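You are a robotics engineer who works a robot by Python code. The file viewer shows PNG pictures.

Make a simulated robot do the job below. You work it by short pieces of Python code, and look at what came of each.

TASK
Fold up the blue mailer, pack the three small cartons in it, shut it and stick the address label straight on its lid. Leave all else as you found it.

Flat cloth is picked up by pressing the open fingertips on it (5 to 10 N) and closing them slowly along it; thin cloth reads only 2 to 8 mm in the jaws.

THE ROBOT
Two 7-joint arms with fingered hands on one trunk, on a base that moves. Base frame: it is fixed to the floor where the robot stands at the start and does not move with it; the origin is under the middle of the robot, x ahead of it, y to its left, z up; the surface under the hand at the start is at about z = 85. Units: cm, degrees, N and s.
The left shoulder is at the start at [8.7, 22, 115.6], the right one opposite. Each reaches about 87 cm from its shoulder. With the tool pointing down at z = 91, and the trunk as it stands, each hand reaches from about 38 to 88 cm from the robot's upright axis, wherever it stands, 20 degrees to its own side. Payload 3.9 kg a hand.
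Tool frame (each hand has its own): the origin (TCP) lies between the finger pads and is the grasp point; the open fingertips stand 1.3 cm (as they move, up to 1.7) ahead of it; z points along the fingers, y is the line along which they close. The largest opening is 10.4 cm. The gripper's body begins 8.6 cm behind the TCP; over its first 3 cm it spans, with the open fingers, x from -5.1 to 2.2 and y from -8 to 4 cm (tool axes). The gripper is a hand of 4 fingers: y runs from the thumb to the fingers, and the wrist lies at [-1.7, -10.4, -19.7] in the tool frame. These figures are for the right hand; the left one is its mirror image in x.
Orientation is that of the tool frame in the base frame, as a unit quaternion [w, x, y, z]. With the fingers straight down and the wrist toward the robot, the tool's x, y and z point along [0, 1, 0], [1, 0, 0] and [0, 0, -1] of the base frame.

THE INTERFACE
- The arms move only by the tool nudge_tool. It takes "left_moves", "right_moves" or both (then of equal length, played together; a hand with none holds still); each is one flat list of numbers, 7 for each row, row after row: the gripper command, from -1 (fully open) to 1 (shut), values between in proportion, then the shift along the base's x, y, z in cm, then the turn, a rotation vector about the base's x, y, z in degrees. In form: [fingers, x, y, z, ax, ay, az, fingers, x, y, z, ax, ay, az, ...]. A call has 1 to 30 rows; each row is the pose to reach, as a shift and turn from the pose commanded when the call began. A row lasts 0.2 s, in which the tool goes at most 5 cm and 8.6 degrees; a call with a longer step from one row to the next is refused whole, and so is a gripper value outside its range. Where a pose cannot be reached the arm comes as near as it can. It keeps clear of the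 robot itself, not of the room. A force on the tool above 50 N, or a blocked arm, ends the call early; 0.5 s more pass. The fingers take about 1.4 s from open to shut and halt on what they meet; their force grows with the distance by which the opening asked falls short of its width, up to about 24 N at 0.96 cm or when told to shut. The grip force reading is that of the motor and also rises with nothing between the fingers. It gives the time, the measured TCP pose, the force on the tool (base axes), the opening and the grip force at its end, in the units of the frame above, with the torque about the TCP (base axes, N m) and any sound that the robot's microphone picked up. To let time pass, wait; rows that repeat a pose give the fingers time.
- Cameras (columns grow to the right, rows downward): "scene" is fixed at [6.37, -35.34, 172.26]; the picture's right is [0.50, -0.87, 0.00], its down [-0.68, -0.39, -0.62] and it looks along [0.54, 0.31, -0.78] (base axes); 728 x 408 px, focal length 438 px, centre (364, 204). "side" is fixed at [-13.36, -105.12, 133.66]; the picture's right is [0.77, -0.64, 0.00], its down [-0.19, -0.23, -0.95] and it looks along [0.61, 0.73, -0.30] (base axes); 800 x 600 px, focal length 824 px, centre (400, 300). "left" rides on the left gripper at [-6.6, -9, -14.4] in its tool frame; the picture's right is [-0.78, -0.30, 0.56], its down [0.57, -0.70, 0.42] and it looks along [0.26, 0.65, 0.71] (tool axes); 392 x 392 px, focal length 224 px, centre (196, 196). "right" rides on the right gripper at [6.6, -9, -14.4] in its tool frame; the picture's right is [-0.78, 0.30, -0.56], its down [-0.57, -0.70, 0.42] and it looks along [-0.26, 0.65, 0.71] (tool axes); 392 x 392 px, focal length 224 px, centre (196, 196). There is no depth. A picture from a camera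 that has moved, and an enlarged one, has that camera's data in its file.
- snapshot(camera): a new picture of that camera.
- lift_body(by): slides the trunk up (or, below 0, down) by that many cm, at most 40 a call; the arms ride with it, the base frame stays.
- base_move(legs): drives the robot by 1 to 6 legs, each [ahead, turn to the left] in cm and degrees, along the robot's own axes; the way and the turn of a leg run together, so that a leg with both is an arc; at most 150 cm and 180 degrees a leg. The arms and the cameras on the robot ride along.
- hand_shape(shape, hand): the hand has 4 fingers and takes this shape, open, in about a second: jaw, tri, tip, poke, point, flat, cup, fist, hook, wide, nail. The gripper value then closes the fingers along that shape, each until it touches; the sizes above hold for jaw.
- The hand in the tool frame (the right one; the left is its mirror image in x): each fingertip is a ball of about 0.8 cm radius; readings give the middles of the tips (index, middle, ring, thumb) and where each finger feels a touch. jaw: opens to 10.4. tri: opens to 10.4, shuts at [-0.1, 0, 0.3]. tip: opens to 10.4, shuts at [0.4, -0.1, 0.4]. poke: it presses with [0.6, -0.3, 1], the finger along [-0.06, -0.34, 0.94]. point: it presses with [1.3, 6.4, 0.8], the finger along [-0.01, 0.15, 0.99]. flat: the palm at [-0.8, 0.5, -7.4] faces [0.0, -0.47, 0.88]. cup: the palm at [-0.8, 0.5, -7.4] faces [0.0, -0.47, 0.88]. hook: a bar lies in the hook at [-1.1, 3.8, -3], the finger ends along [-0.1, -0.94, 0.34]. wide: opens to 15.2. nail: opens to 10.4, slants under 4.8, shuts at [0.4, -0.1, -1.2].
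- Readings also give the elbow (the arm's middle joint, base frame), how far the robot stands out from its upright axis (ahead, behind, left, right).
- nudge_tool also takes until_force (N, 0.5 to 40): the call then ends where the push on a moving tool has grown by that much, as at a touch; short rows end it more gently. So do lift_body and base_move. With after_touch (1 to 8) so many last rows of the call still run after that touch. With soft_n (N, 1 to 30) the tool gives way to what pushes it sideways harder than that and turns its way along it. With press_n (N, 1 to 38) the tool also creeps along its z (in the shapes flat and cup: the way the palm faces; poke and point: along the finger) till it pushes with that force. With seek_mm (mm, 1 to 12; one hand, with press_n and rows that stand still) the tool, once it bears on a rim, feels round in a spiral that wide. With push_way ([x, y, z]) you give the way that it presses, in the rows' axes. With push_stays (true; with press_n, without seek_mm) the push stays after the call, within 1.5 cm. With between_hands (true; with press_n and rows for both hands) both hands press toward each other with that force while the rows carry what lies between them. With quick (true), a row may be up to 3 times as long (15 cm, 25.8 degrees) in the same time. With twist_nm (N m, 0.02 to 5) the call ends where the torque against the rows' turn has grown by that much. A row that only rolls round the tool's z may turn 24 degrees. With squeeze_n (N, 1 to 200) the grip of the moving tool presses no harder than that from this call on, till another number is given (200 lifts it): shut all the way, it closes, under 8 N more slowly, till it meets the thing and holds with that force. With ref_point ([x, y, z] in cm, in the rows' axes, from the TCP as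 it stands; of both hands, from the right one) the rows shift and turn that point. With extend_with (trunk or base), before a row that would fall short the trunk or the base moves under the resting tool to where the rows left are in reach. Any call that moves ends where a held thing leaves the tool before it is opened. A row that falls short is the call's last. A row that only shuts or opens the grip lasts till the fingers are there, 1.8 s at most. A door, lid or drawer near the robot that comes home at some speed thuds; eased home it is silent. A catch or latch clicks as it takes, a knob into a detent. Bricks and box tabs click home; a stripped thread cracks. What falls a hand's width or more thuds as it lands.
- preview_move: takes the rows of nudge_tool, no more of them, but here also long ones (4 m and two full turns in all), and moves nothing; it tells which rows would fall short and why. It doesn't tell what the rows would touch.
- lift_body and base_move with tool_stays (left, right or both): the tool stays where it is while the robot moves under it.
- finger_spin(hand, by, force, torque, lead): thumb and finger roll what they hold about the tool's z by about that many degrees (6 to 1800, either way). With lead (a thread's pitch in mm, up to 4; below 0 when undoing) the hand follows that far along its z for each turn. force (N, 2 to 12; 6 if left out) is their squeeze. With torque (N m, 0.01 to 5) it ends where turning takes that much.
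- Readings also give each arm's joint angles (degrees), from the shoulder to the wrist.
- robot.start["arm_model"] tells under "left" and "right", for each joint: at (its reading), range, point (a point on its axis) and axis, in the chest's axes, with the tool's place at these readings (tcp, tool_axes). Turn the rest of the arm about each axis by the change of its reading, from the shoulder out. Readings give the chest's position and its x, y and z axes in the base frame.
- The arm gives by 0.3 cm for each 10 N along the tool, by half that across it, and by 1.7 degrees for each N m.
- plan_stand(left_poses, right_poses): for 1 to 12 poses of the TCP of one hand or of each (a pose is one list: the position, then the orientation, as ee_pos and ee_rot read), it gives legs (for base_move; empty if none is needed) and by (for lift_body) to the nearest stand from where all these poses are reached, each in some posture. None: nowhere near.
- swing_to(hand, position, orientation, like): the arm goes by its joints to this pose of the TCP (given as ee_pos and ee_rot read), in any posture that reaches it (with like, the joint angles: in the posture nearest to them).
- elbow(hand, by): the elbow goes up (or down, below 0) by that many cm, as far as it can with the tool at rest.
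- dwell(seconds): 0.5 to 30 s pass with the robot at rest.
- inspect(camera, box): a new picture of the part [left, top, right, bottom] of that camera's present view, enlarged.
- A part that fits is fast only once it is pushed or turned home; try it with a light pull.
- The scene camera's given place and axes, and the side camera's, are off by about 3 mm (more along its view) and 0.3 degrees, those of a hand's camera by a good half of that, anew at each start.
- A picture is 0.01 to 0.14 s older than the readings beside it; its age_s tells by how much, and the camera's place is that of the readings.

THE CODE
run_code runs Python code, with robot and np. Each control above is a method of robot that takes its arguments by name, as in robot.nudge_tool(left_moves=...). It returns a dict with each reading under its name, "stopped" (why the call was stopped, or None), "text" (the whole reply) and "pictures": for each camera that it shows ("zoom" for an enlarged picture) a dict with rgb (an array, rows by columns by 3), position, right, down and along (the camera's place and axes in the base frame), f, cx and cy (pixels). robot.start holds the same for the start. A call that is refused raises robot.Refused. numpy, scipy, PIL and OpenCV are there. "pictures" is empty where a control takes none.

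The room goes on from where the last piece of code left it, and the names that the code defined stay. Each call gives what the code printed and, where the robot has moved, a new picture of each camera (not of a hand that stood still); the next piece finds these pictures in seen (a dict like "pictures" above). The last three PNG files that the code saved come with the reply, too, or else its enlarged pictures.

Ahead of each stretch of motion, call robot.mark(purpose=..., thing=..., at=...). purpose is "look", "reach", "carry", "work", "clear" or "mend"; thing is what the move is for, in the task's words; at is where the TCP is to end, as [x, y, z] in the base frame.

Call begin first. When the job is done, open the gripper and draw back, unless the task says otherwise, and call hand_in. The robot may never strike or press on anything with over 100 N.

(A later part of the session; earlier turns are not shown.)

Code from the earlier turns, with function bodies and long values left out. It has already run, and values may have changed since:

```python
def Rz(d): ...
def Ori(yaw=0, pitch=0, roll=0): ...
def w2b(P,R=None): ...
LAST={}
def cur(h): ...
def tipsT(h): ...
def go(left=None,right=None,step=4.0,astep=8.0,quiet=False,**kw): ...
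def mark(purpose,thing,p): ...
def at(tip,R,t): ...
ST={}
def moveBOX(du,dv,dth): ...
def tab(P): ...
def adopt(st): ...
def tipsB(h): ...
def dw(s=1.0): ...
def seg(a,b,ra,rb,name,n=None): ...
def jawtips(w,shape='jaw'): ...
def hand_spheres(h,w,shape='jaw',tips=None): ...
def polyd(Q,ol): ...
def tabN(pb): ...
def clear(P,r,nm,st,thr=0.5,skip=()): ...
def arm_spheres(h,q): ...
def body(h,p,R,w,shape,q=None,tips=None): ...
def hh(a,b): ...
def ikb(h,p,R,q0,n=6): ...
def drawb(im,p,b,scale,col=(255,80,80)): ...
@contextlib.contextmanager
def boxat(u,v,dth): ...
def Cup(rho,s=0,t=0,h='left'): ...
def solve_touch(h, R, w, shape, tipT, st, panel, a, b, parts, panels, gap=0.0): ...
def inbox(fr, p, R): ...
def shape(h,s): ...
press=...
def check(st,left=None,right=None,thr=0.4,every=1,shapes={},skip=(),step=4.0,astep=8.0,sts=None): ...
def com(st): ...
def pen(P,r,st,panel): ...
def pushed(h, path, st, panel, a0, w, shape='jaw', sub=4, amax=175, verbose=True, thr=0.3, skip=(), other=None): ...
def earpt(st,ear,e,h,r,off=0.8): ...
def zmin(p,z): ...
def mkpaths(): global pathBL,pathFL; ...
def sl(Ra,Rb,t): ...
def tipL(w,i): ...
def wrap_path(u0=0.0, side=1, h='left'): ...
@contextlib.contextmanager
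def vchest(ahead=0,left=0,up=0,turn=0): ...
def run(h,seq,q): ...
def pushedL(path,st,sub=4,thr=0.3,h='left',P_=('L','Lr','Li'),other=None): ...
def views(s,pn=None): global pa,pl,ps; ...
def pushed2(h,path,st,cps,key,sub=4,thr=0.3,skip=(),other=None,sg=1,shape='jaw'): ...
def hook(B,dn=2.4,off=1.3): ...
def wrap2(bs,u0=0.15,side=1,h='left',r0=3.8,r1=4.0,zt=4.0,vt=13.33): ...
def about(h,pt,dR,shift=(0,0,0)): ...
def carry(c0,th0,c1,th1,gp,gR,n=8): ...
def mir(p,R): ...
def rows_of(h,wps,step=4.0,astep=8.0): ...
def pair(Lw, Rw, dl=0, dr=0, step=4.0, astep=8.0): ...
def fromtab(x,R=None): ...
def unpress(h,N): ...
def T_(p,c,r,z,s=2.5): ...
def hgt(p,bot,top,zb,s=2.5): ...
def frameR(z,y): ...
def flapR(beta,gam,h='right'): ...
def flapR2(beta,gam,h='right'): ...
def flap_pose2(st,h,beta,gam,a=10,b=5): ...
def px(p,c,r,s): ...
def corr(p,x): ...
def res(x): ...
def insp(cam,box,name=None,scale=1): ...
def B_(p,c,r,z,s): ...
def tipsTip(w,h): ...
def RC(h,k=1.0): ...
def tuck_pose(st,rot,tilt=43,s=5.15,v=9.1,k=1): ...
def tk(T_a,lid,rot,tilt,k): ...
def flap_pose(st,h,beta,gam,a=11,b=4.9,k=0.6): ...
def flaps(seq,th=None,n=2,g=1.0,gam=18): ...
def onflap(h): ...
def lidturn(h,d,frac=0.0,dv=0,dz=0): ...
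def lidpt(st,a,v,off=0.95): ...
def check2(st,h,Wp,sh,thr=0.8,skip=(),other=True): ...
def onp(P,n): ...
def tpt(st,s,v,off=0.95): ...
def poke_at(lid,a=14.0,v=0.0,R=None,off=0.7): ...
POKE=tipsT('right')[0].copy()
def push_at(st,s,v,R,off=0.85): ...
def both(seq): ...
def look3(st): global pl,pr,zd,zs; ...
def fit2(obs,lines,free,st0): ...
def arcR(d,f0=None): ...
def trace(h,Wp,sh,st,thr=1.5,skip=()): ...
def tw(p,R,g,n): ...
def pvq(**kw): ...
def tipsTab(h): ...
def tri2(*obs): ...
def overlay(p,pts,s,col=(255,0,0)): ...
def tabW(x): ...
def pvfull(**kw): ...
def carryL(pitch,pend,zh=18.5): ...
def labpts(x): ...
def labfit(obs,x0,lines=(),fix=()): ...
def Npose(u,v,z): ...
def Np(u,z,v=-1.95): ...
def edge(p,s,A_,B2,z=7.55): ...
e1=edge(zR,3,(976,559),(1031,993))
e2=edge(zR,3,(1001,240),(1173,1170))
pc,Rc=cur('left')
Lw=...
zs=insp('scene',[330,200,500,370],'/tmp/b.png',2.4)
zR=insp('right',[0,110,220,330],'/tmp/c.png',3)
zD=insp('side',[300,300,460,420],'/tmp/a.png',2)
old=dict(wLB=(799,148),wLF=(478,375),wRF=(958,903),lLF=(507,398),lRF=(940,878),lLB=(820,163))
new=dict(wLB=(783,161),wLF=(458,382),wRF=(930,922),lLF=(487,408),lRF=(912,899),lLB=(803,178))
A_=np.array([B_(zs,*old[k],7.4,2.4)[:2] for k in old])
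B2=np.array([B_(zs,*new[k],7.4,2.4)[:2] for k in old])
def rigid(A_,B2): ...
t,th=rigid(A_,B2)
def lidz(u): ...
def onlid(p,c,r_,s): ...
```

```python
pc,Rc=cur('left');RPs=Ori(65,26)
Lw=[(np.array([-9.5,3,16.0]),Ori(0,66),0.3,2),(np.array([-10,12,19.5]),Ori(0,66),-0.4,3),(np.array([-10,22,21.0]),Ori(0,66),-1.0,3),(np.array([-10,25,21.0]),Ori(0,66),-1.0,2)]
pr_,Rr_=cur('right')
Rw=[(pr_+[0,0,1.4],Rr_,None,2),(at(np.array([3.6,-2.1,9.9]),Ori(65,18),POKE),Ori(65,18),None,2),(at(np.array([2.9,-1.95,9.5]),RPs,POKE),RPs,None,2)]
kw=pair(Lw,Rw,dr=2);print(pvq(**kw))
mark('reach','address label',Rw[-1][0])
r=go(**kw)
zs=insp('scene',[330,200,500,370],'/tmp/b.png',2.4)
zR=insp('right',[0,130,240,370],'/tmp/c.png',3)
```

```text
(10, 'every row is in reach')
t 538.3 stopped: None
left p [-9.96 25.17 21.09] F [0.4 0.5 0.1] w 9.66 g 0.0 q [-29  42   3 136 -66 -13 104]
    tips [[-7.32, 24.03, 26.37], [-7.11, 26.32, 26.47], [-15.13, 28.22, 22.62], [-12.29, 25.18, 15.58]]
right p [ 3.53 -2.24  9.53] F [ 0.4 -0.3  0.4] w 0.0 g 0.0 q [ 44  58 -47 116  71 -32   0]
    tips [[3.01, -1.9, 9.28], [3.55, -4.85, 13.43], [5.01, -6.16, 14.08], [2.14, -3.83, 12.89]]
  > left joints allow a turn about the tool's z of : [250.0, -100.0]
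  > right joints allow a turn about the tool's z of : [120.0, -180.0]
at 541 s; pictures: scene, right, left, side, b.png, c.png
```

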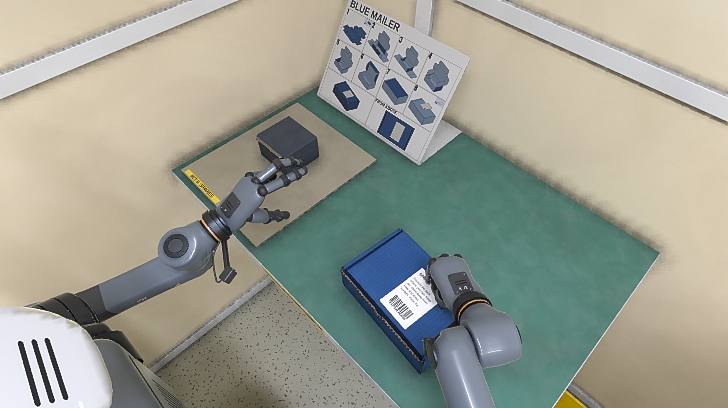

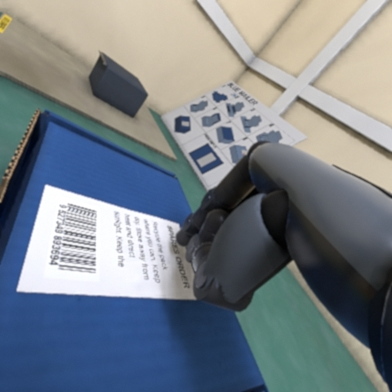

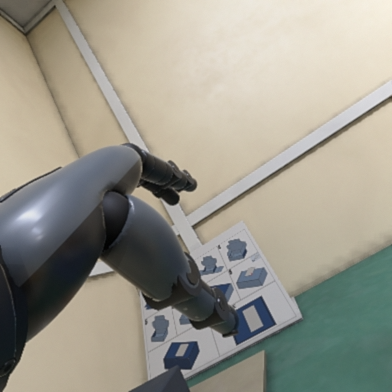

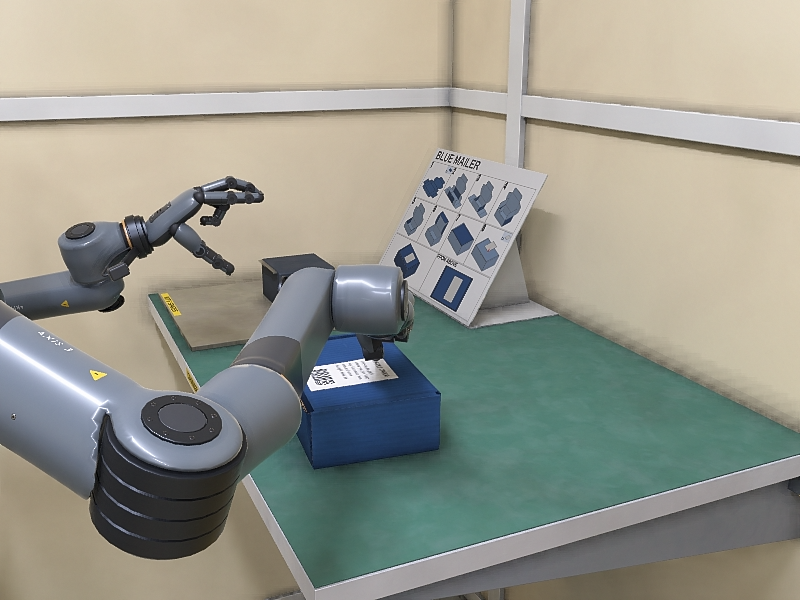

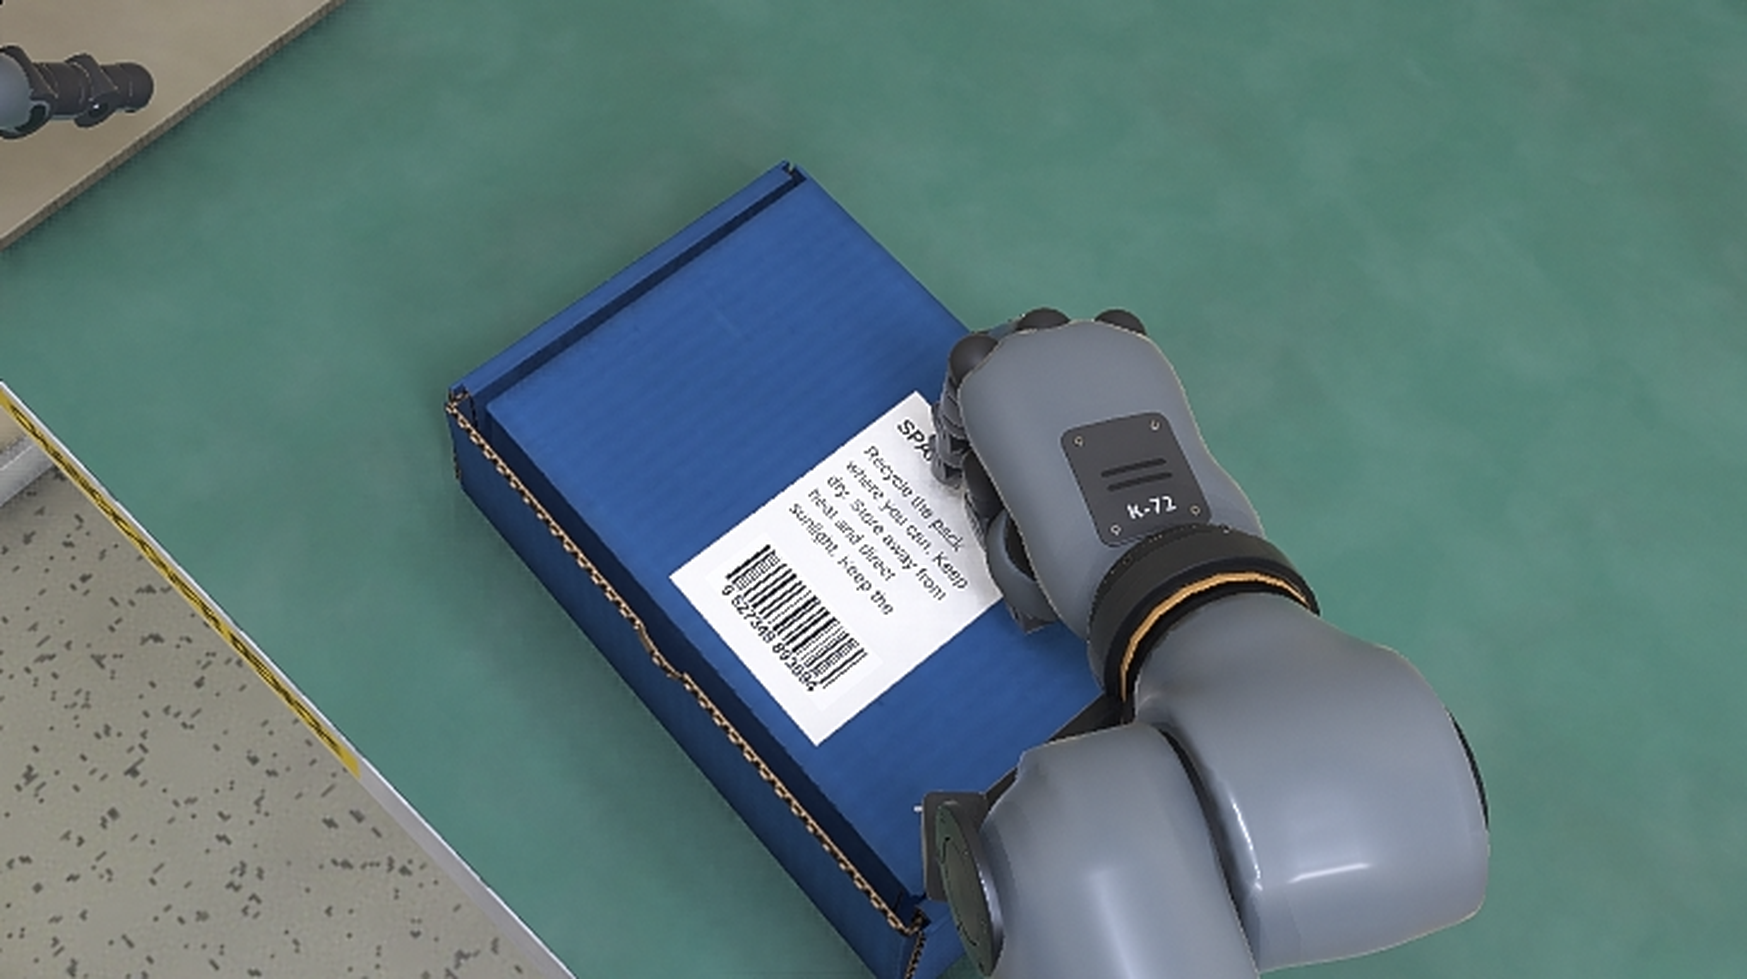

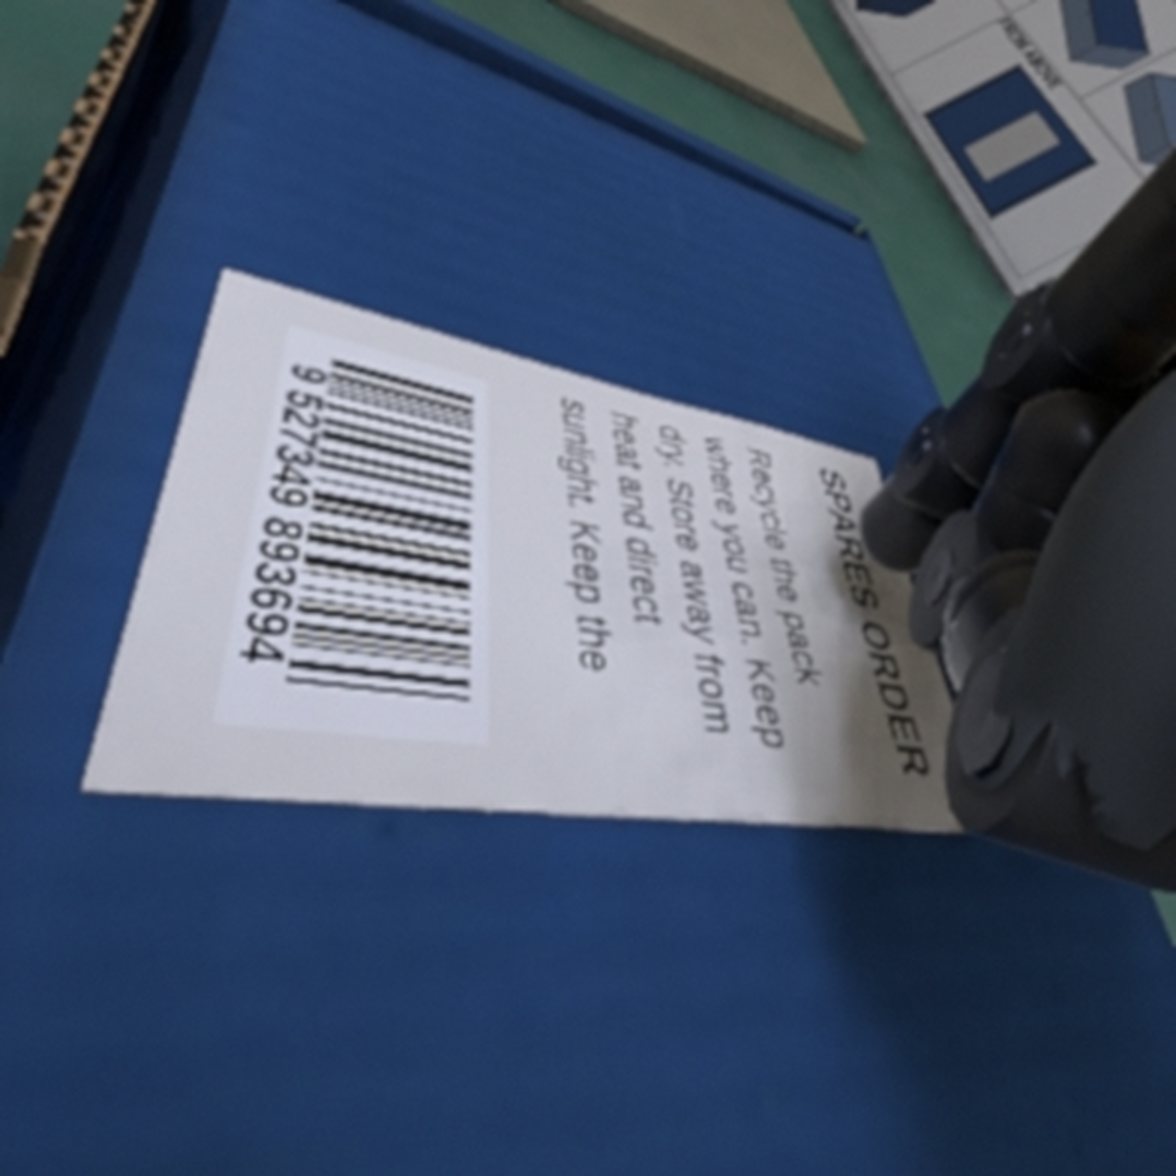

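```python
p,R=cur('right')
mark('work','address label',p+[1.0,0,-1.0])
r=go(right=[(p-[0,0,0.6],R,None,1),(p-[0,0,1.8],R,None,6)],until_force=1.5,quiet=True)
print(tipsB('right')[0].round(2),r['stopped'])
p,R=cur('right')
r=go(right=[(p,R,None,2),(p+[1.0,0,0],R,None,6)],press_n=2.5,push_way=[0,0,-1])
zs=insp('scene',[330,200,500,370],'/tmp/b.png',2.4)
zR=insp('right',[0,130,240,370],'/tmp/c.png',3)
```

```text
ended early/short in chunk 0
[ 2.77 -1.78  8.07] stopped in row 6 (right hand): the force on the tool changed by as much as was asked; the commanded pose now lies on the row's line, as far along as the tool got
t 546.2 stopped: None
left p [-10.01  25.15  21.12] F [-0.4  0.1  0.2] w 9.66 g 0.0 q [-29  42   3 136 -66 -13 104]
    tips [[-7.36, 24.01, 26.4], [-7.17, 26.31, 26.5], [-15.2, 28.17, 22.65], [-12.33, 25.16, 15.61]]
right p [ 4.29 -2.23  8.4 ] F [-0.7 -0.8  3.5] w 0.0 g 0.1 q [ 44  57 -48 113  72 -32  -2]
    tips [[3.69, -1.92, 8.07], [4.31, -4.84, 12.3], [5.77, -6.15, 12.95], [2.87, -3.82, 11.77]]
  > right_touch : [[0.91, -0.13, 0.97], None, None, None]
  > right joints allow a turn about the tool's z of : [120.0, -180.0]
at 549 s; pictures: scene, right, side, b.png, c.png
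```

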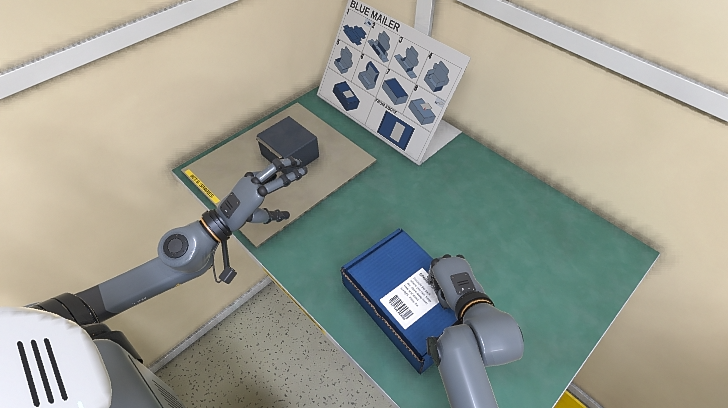

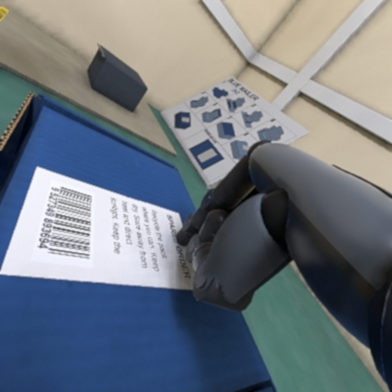

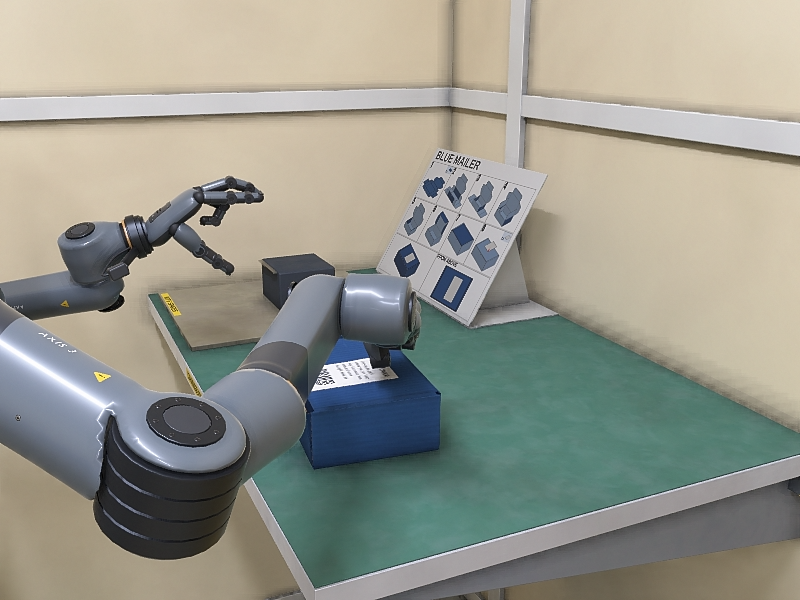

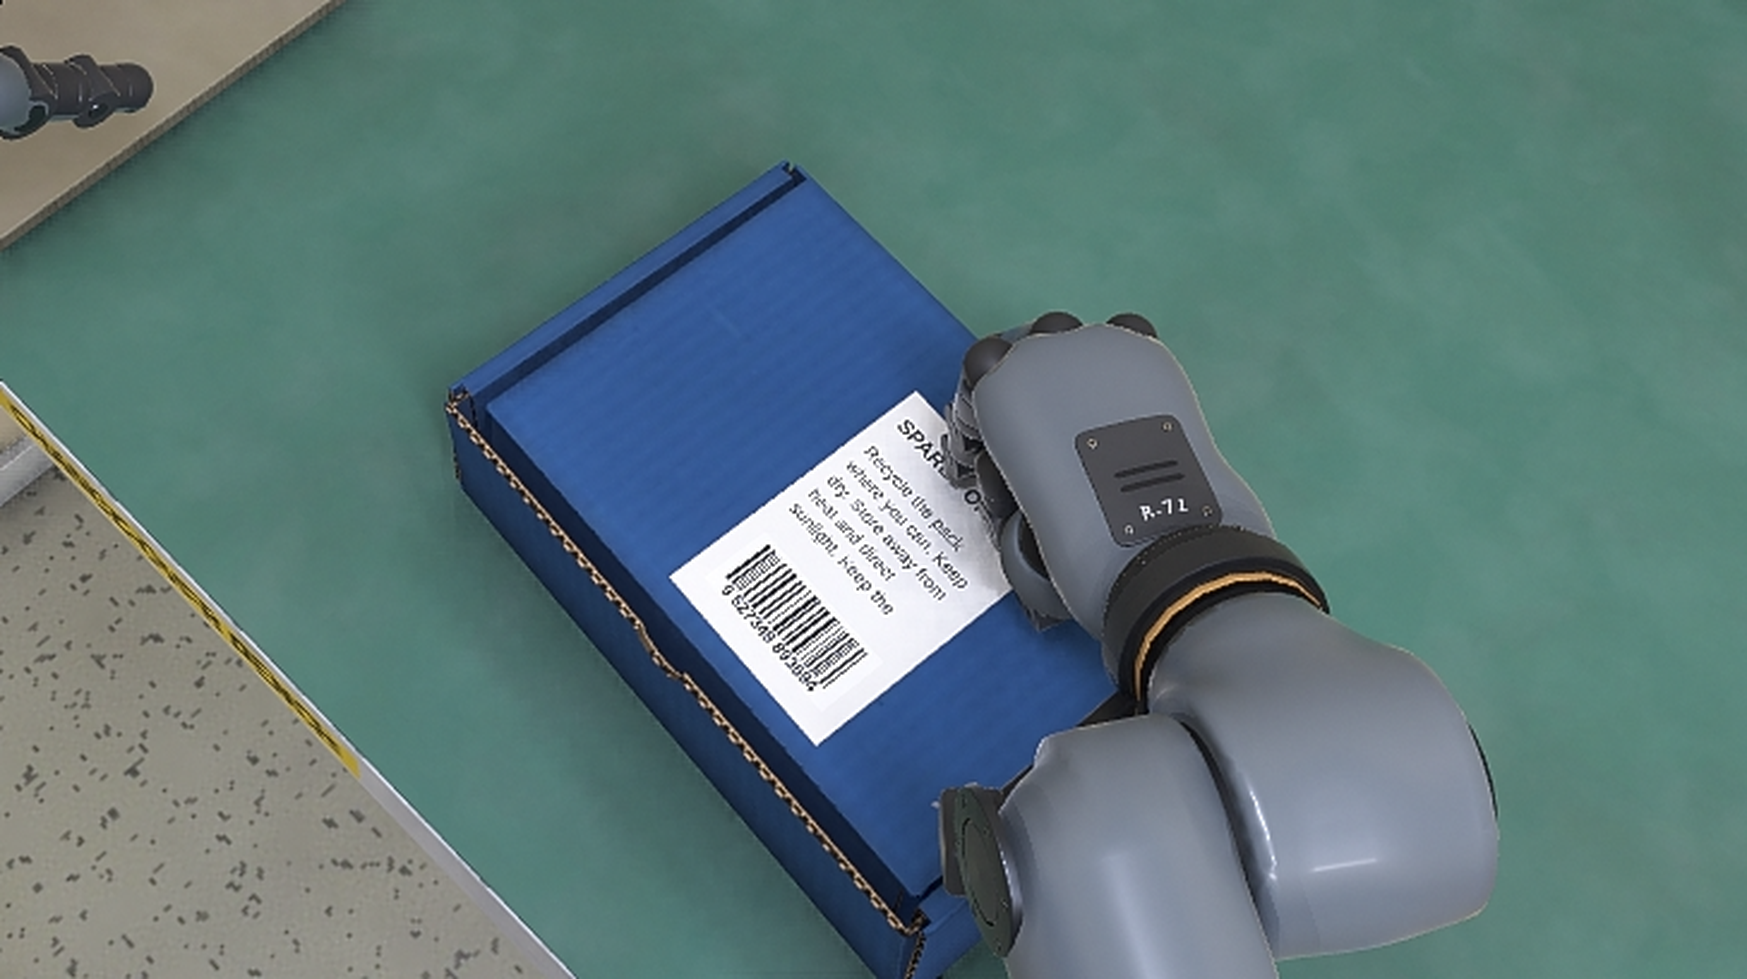

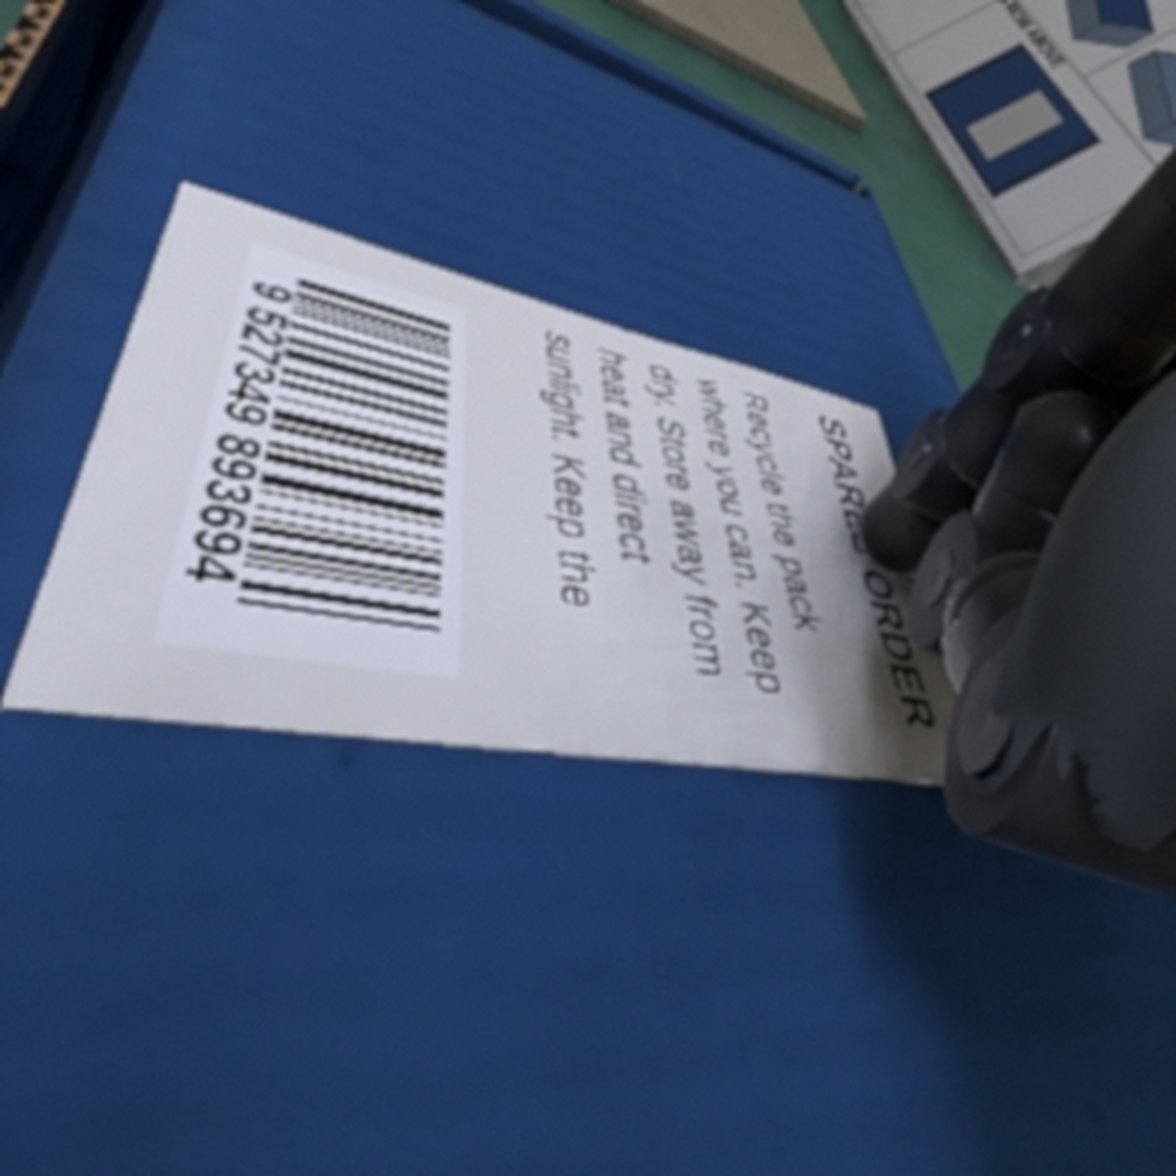

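```python
print(LAST['right_fingertips'])
q=np.array(LAST['right_joint angles'])
for yaw,pit,roll in((65,34,0),(65,38,0),(65,42,0),(65,36,-15),(65,36,15),(45,38,0)):
    R=Ori(yaw,pit,roll);o=[]
    for tip in((2.5,-1.95,8.1),(-5,-1.95,7.9)):
        p=at(np.array(tip),R,POKE);qq,ep,er=ikb('right',p,R,q)
        o.append((qq.round().astype(int).tolist(),round(ep,1),{k:v for k,v in clear(*body('right',p,R,0.1,'poke',qq,tipsT('right')),ST,2.0).items() if not k[0].startswith('index')}))
    print(yaw,pit,roll,pvq(right=[(at(np.array((2.5,-1.95,8.6)),R,POKE),R,None,2),(at(np.array((-5,-1.95,8.4)),R,POKE),R,None,2)]));[print('   ',x) for x in o]
zD=insp('side',[320,320,440,410],'/tmp/a.png',2)
zR2=insp('right',[160,195,230,265],'/tmp/c.png',2)
```

```text
[[0.67, -0.12, 0.31], [-1.12, -0.4, -4.54], [-3.0, -0.62, -5.37], [0.62, -0.36, -3.92]]
65 34 0 (4, 'every row is in reach')
    ([38, 59, -46, 116, 73, -22, -6], np.float64(0.0), {('thumb1', 'lid'): 1.2, ('thumb2', 'lid'): 1.4, ('thumb3', 'lid'): 1.6})
    ([26, 62, -44, 130, 51, -23, 10], np.float64(0.0), {('thumb2', 'F'): 1.7, ('thumb1', 'F'): 1.5, ('thumb1', 'lid'): 0.9, ('thumb2', 'lid'): 1.1, ('thumb3', 'lid'): 1.3, ('thumb1', 'T'): 1.0, ('thumb2', 'T'): 1.2, ('thumb3', 'T'): 1.5})
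65 38 0 (4, 'every row is in reach')
    ([36, 59, -46, 116, 76, -17, -10], np.float64(0.0), {('thumb1', 'lid'): 0.7, ('thumb2', 'lid'): 0.9, ('thumb3', 'lid'): 1.3})
    ([23, 61, -43, 130, 51, -18, 8], np.float64(0.0), {('thumb2', 'F'): 1.2, ('thumb1', 'F'): 1.1, ('thumb3', 'F'): 2.0, ('thumb1', 'lid'): 0.4, ('thumb2', 'lid'): 0.6, ('thumb3', 'lid'): 1.0, ('thumb1', 'T'): 0.5, ('thumb2', 'T'): 0.7, ('thumb3', 'T'): 1.1})
65 42 0 (5, 'every row is in reach')
    ([35, 60, -47, 116, 83, -12, -17], np.float64(0.0), {('thumb1', 'lid'): 0.2, ('thumb2', 'lid'): 0.4, ('thumb3', 'lid'): 1.0, ('thumb2', 'DR'): 1.8, ('thumb1', 'DR'): 1.7})
    ([20, 60, -42, 129, 52, -13, 5], np.float64(0.0), {('thumb2', 'F'): 0.7, ('thumb1', 'F'): 0.6, ('thumb3', 'F'): 1.6, ('thumb1', 'lid'): -0.1, ('thumb2', 'lid'): 0.1, ('thumb3', 'lid'): 0.6, ('thumb2', 'DR'): 1.9, ('thumb1', 'DR'): 1.7, ('thumb1', 'T'): 0.1, ('thumb2', 'T'): 0.2, ('thumb3', 'T'): 0.8, ('thumb1', 'Ri'): 2.0})
65 36 -15 (5, 'every row is in reach')
    ([33, 57, -47, 119, 50, -20, -2], np.float64(0.0), {('thumb1', 'lid'): 1.0, ('thumb2', 'lid'): 1.2, ('thumb3', 'lid'): 1.4})
    ([20, 58, -43, 132, 32, -23, 8], np.float64(0.0), {('thumb2', 'F'): 1.4, ('thumb1', 'F'): 1.2, ('thumb3', 'F'): 1.8, ('thumb1', 'lid'): 0.8, ('thumb2', 'lid'): 1.0, ('thumb3', 'lid'): 1.1, ('thumb1', 'T'): 0.9, ('thumb2', 'T'): 1.1, ('thumb3', 'T'): 1.3})
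65 36 15 (5, 'every row is in reach')
    ([37, 57, -42, 111, 96, -25, -15], np.float64(0.0), {('ring3', 'lid'): 1.6, ('thumb1', 'lid'): 0.8, ('ring2', 'lid'): 1.6, ('thumb2', 'lid'): 0.9, ('thumb3', 'lid'): 1.4})
    ([28, 63, -43, 127, 75, -19, 4], np.float64(0.0), {('thumb2', 'F'): 1.5, ('thumb1', 'F'): 1.3, ('middle3', 'lid'): 1.8, ('ring3', 'lid'): 1.3, ('thumb1', 'lid'): 0.5, ('ring2', 'lid'): 1.3, ('thumb2', 'lid'): 0.6, ('middle2', 'lid'): 1.8, ('thumb3', 'lid'): 1.0, ('thumb2', 'DR'): 2.0, ('thumb1', 'DR'): 1.8, ('thumb2', 'T'): 0.8, ('thumb1', 'T'): 0.6, ('thumb3', 'T'): 1.3})
45 38 0 (5, 'every row is in reach')
    ([19, 41, -37, 120, 17, -32, 29], np.float64(0.0), {('thumb1', 'lid'): 0.7, ('thumb2', 'lid'): 0.8, ('thumb3', 'lid'): 1.3})
    ([8, 41, -38, 132, 6, -36, 32], np.float64(0.0), {('thumb2', 'F'): 1.2, ('thumb1', 'F'): 1.1, ('thumb3', 'F'): 1.5, ('thumb1', 'lid'): 1.7, ('thumb2', 'lid'): 1.2, ('thumb3', 'lid'): 1.2, ('thumb1', 'T'): 1.6, ('thumb2', 'T'): 1.2, ('thumb3', 'T'): 1.3})
at 556 s; pictures: scene, side, a.png, c.png
```

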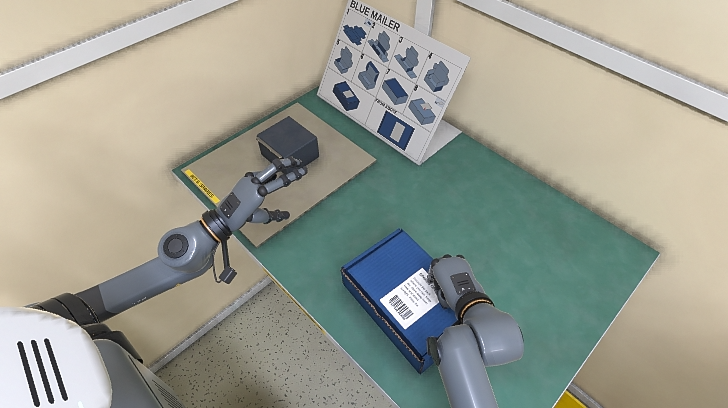

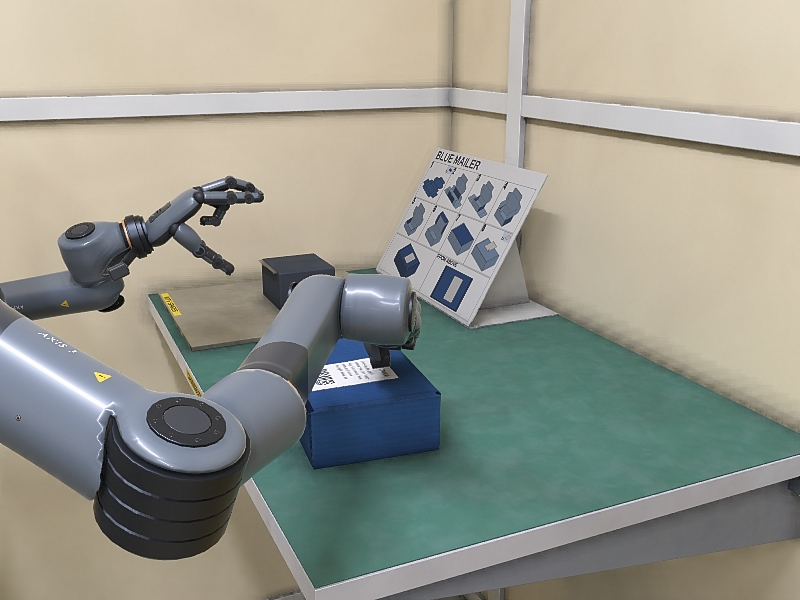

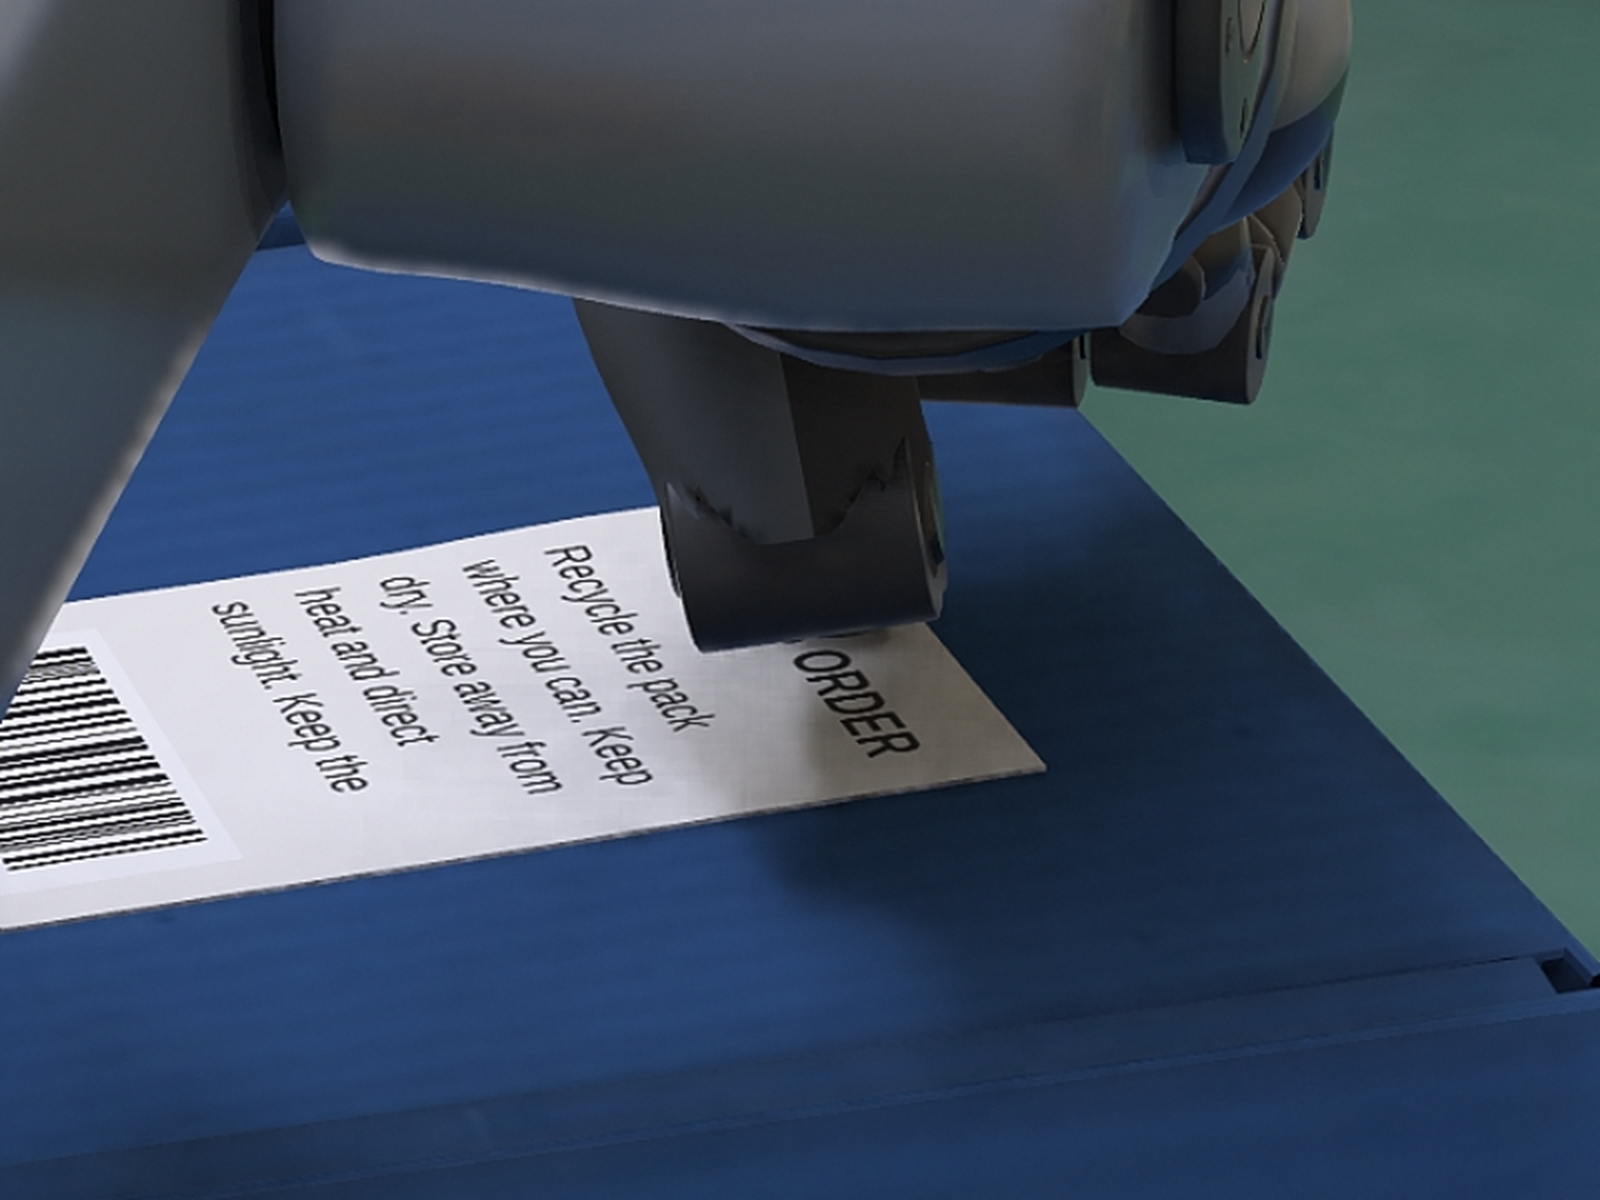

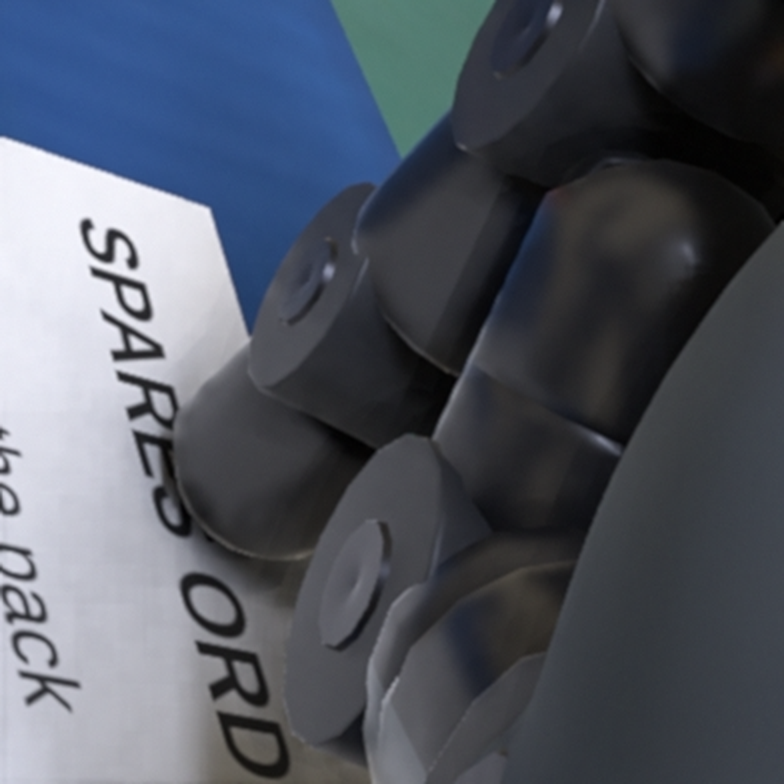

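```python
RP3=Ori(62,38);p,R=cur('right')
mark('work','address label',at(np.array([3.4,-1.95,8.1]),RP3,POKE))
Rw=[(at(np.array([3.3,-1.95,9.0]),Ori(64,30),POKE),Ori(64,30),None,2),(at(np.array([2.4,-1.95,8.9]),RP3,POKE),RP3,None,2)]
r=go(right=Rw,quiet=True);print(tipsB('right')[0].round(2))
p,R=cur('right')
r=go(right=[(p-[0,0,1.4],R,None,5)],until_force=1.5,quiet=True);print(tipsB('right')[0].round(2),r['stopped'])
p,R=cur('right')
r=go(right=[(p,R,None,2),(p+[1.1,0,0],R,None,6),(p+[1.1,0,0],R,None,2)],press_n=3,push_way=[0,0,-1])
print(LAST['right_fingertips'])
zs=insp('scene',[330,200,500,370],'/tmp/b.png',2.4)
zR=insp('right',[0,130,240,370],'/tmp/c.png',3)
```

```text
[ 2.62 -1.78  9.16]
ended early/short in chunk 0
[ 2.65 -1.86  8.16] stopped in row 5 (right hand): the force on the tool changed by as much as was asked; the commanded pose now lies on the row's line, as far along as the tool got
t 562.5 stopped: None
left p [-10.23  25.12  21.18] F [0.2 0.7 0.1] w 9.66 g 0.1 q [-29  42   3 136 -66 -13 104]
    tips [[-7.58, 23.98, 26.46], [-7.38, 26.28, 26.56], [-15.42, 28.15, 22.71], [-12.56, 25.12, 15.67]]
right p [ 4.17 -2.16  8.29] F [-1.3  1.   4.2] w 0.0 g 0.0 q [ 34  57 -46 115  65 -18  -2]
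    tips [[3.7, -1.73, 8.05], [3.69, -5.43, 11.63], [5.03, -6.91, 12.15], [2.39, -4.31, 11.17]]
  > left_mean force : [-0.45, -0.26, 0.05]
  > right_mean force : [-1.53, 0.69, 3.51]
  > right_touch : [[0.63, -0.35, 0.8], None, None, None]
  > right joints allow a turn about the tool's z of : [100.0, 0.0]
[[0.62, -0.02, 0.29], [-1.12, -0.4, -4.54], [-3.0, -0.62, -5.37], [0.56, -0.38, -3.96]]
at 565 s; pictures: scene, right, side, b.png, c.png
```

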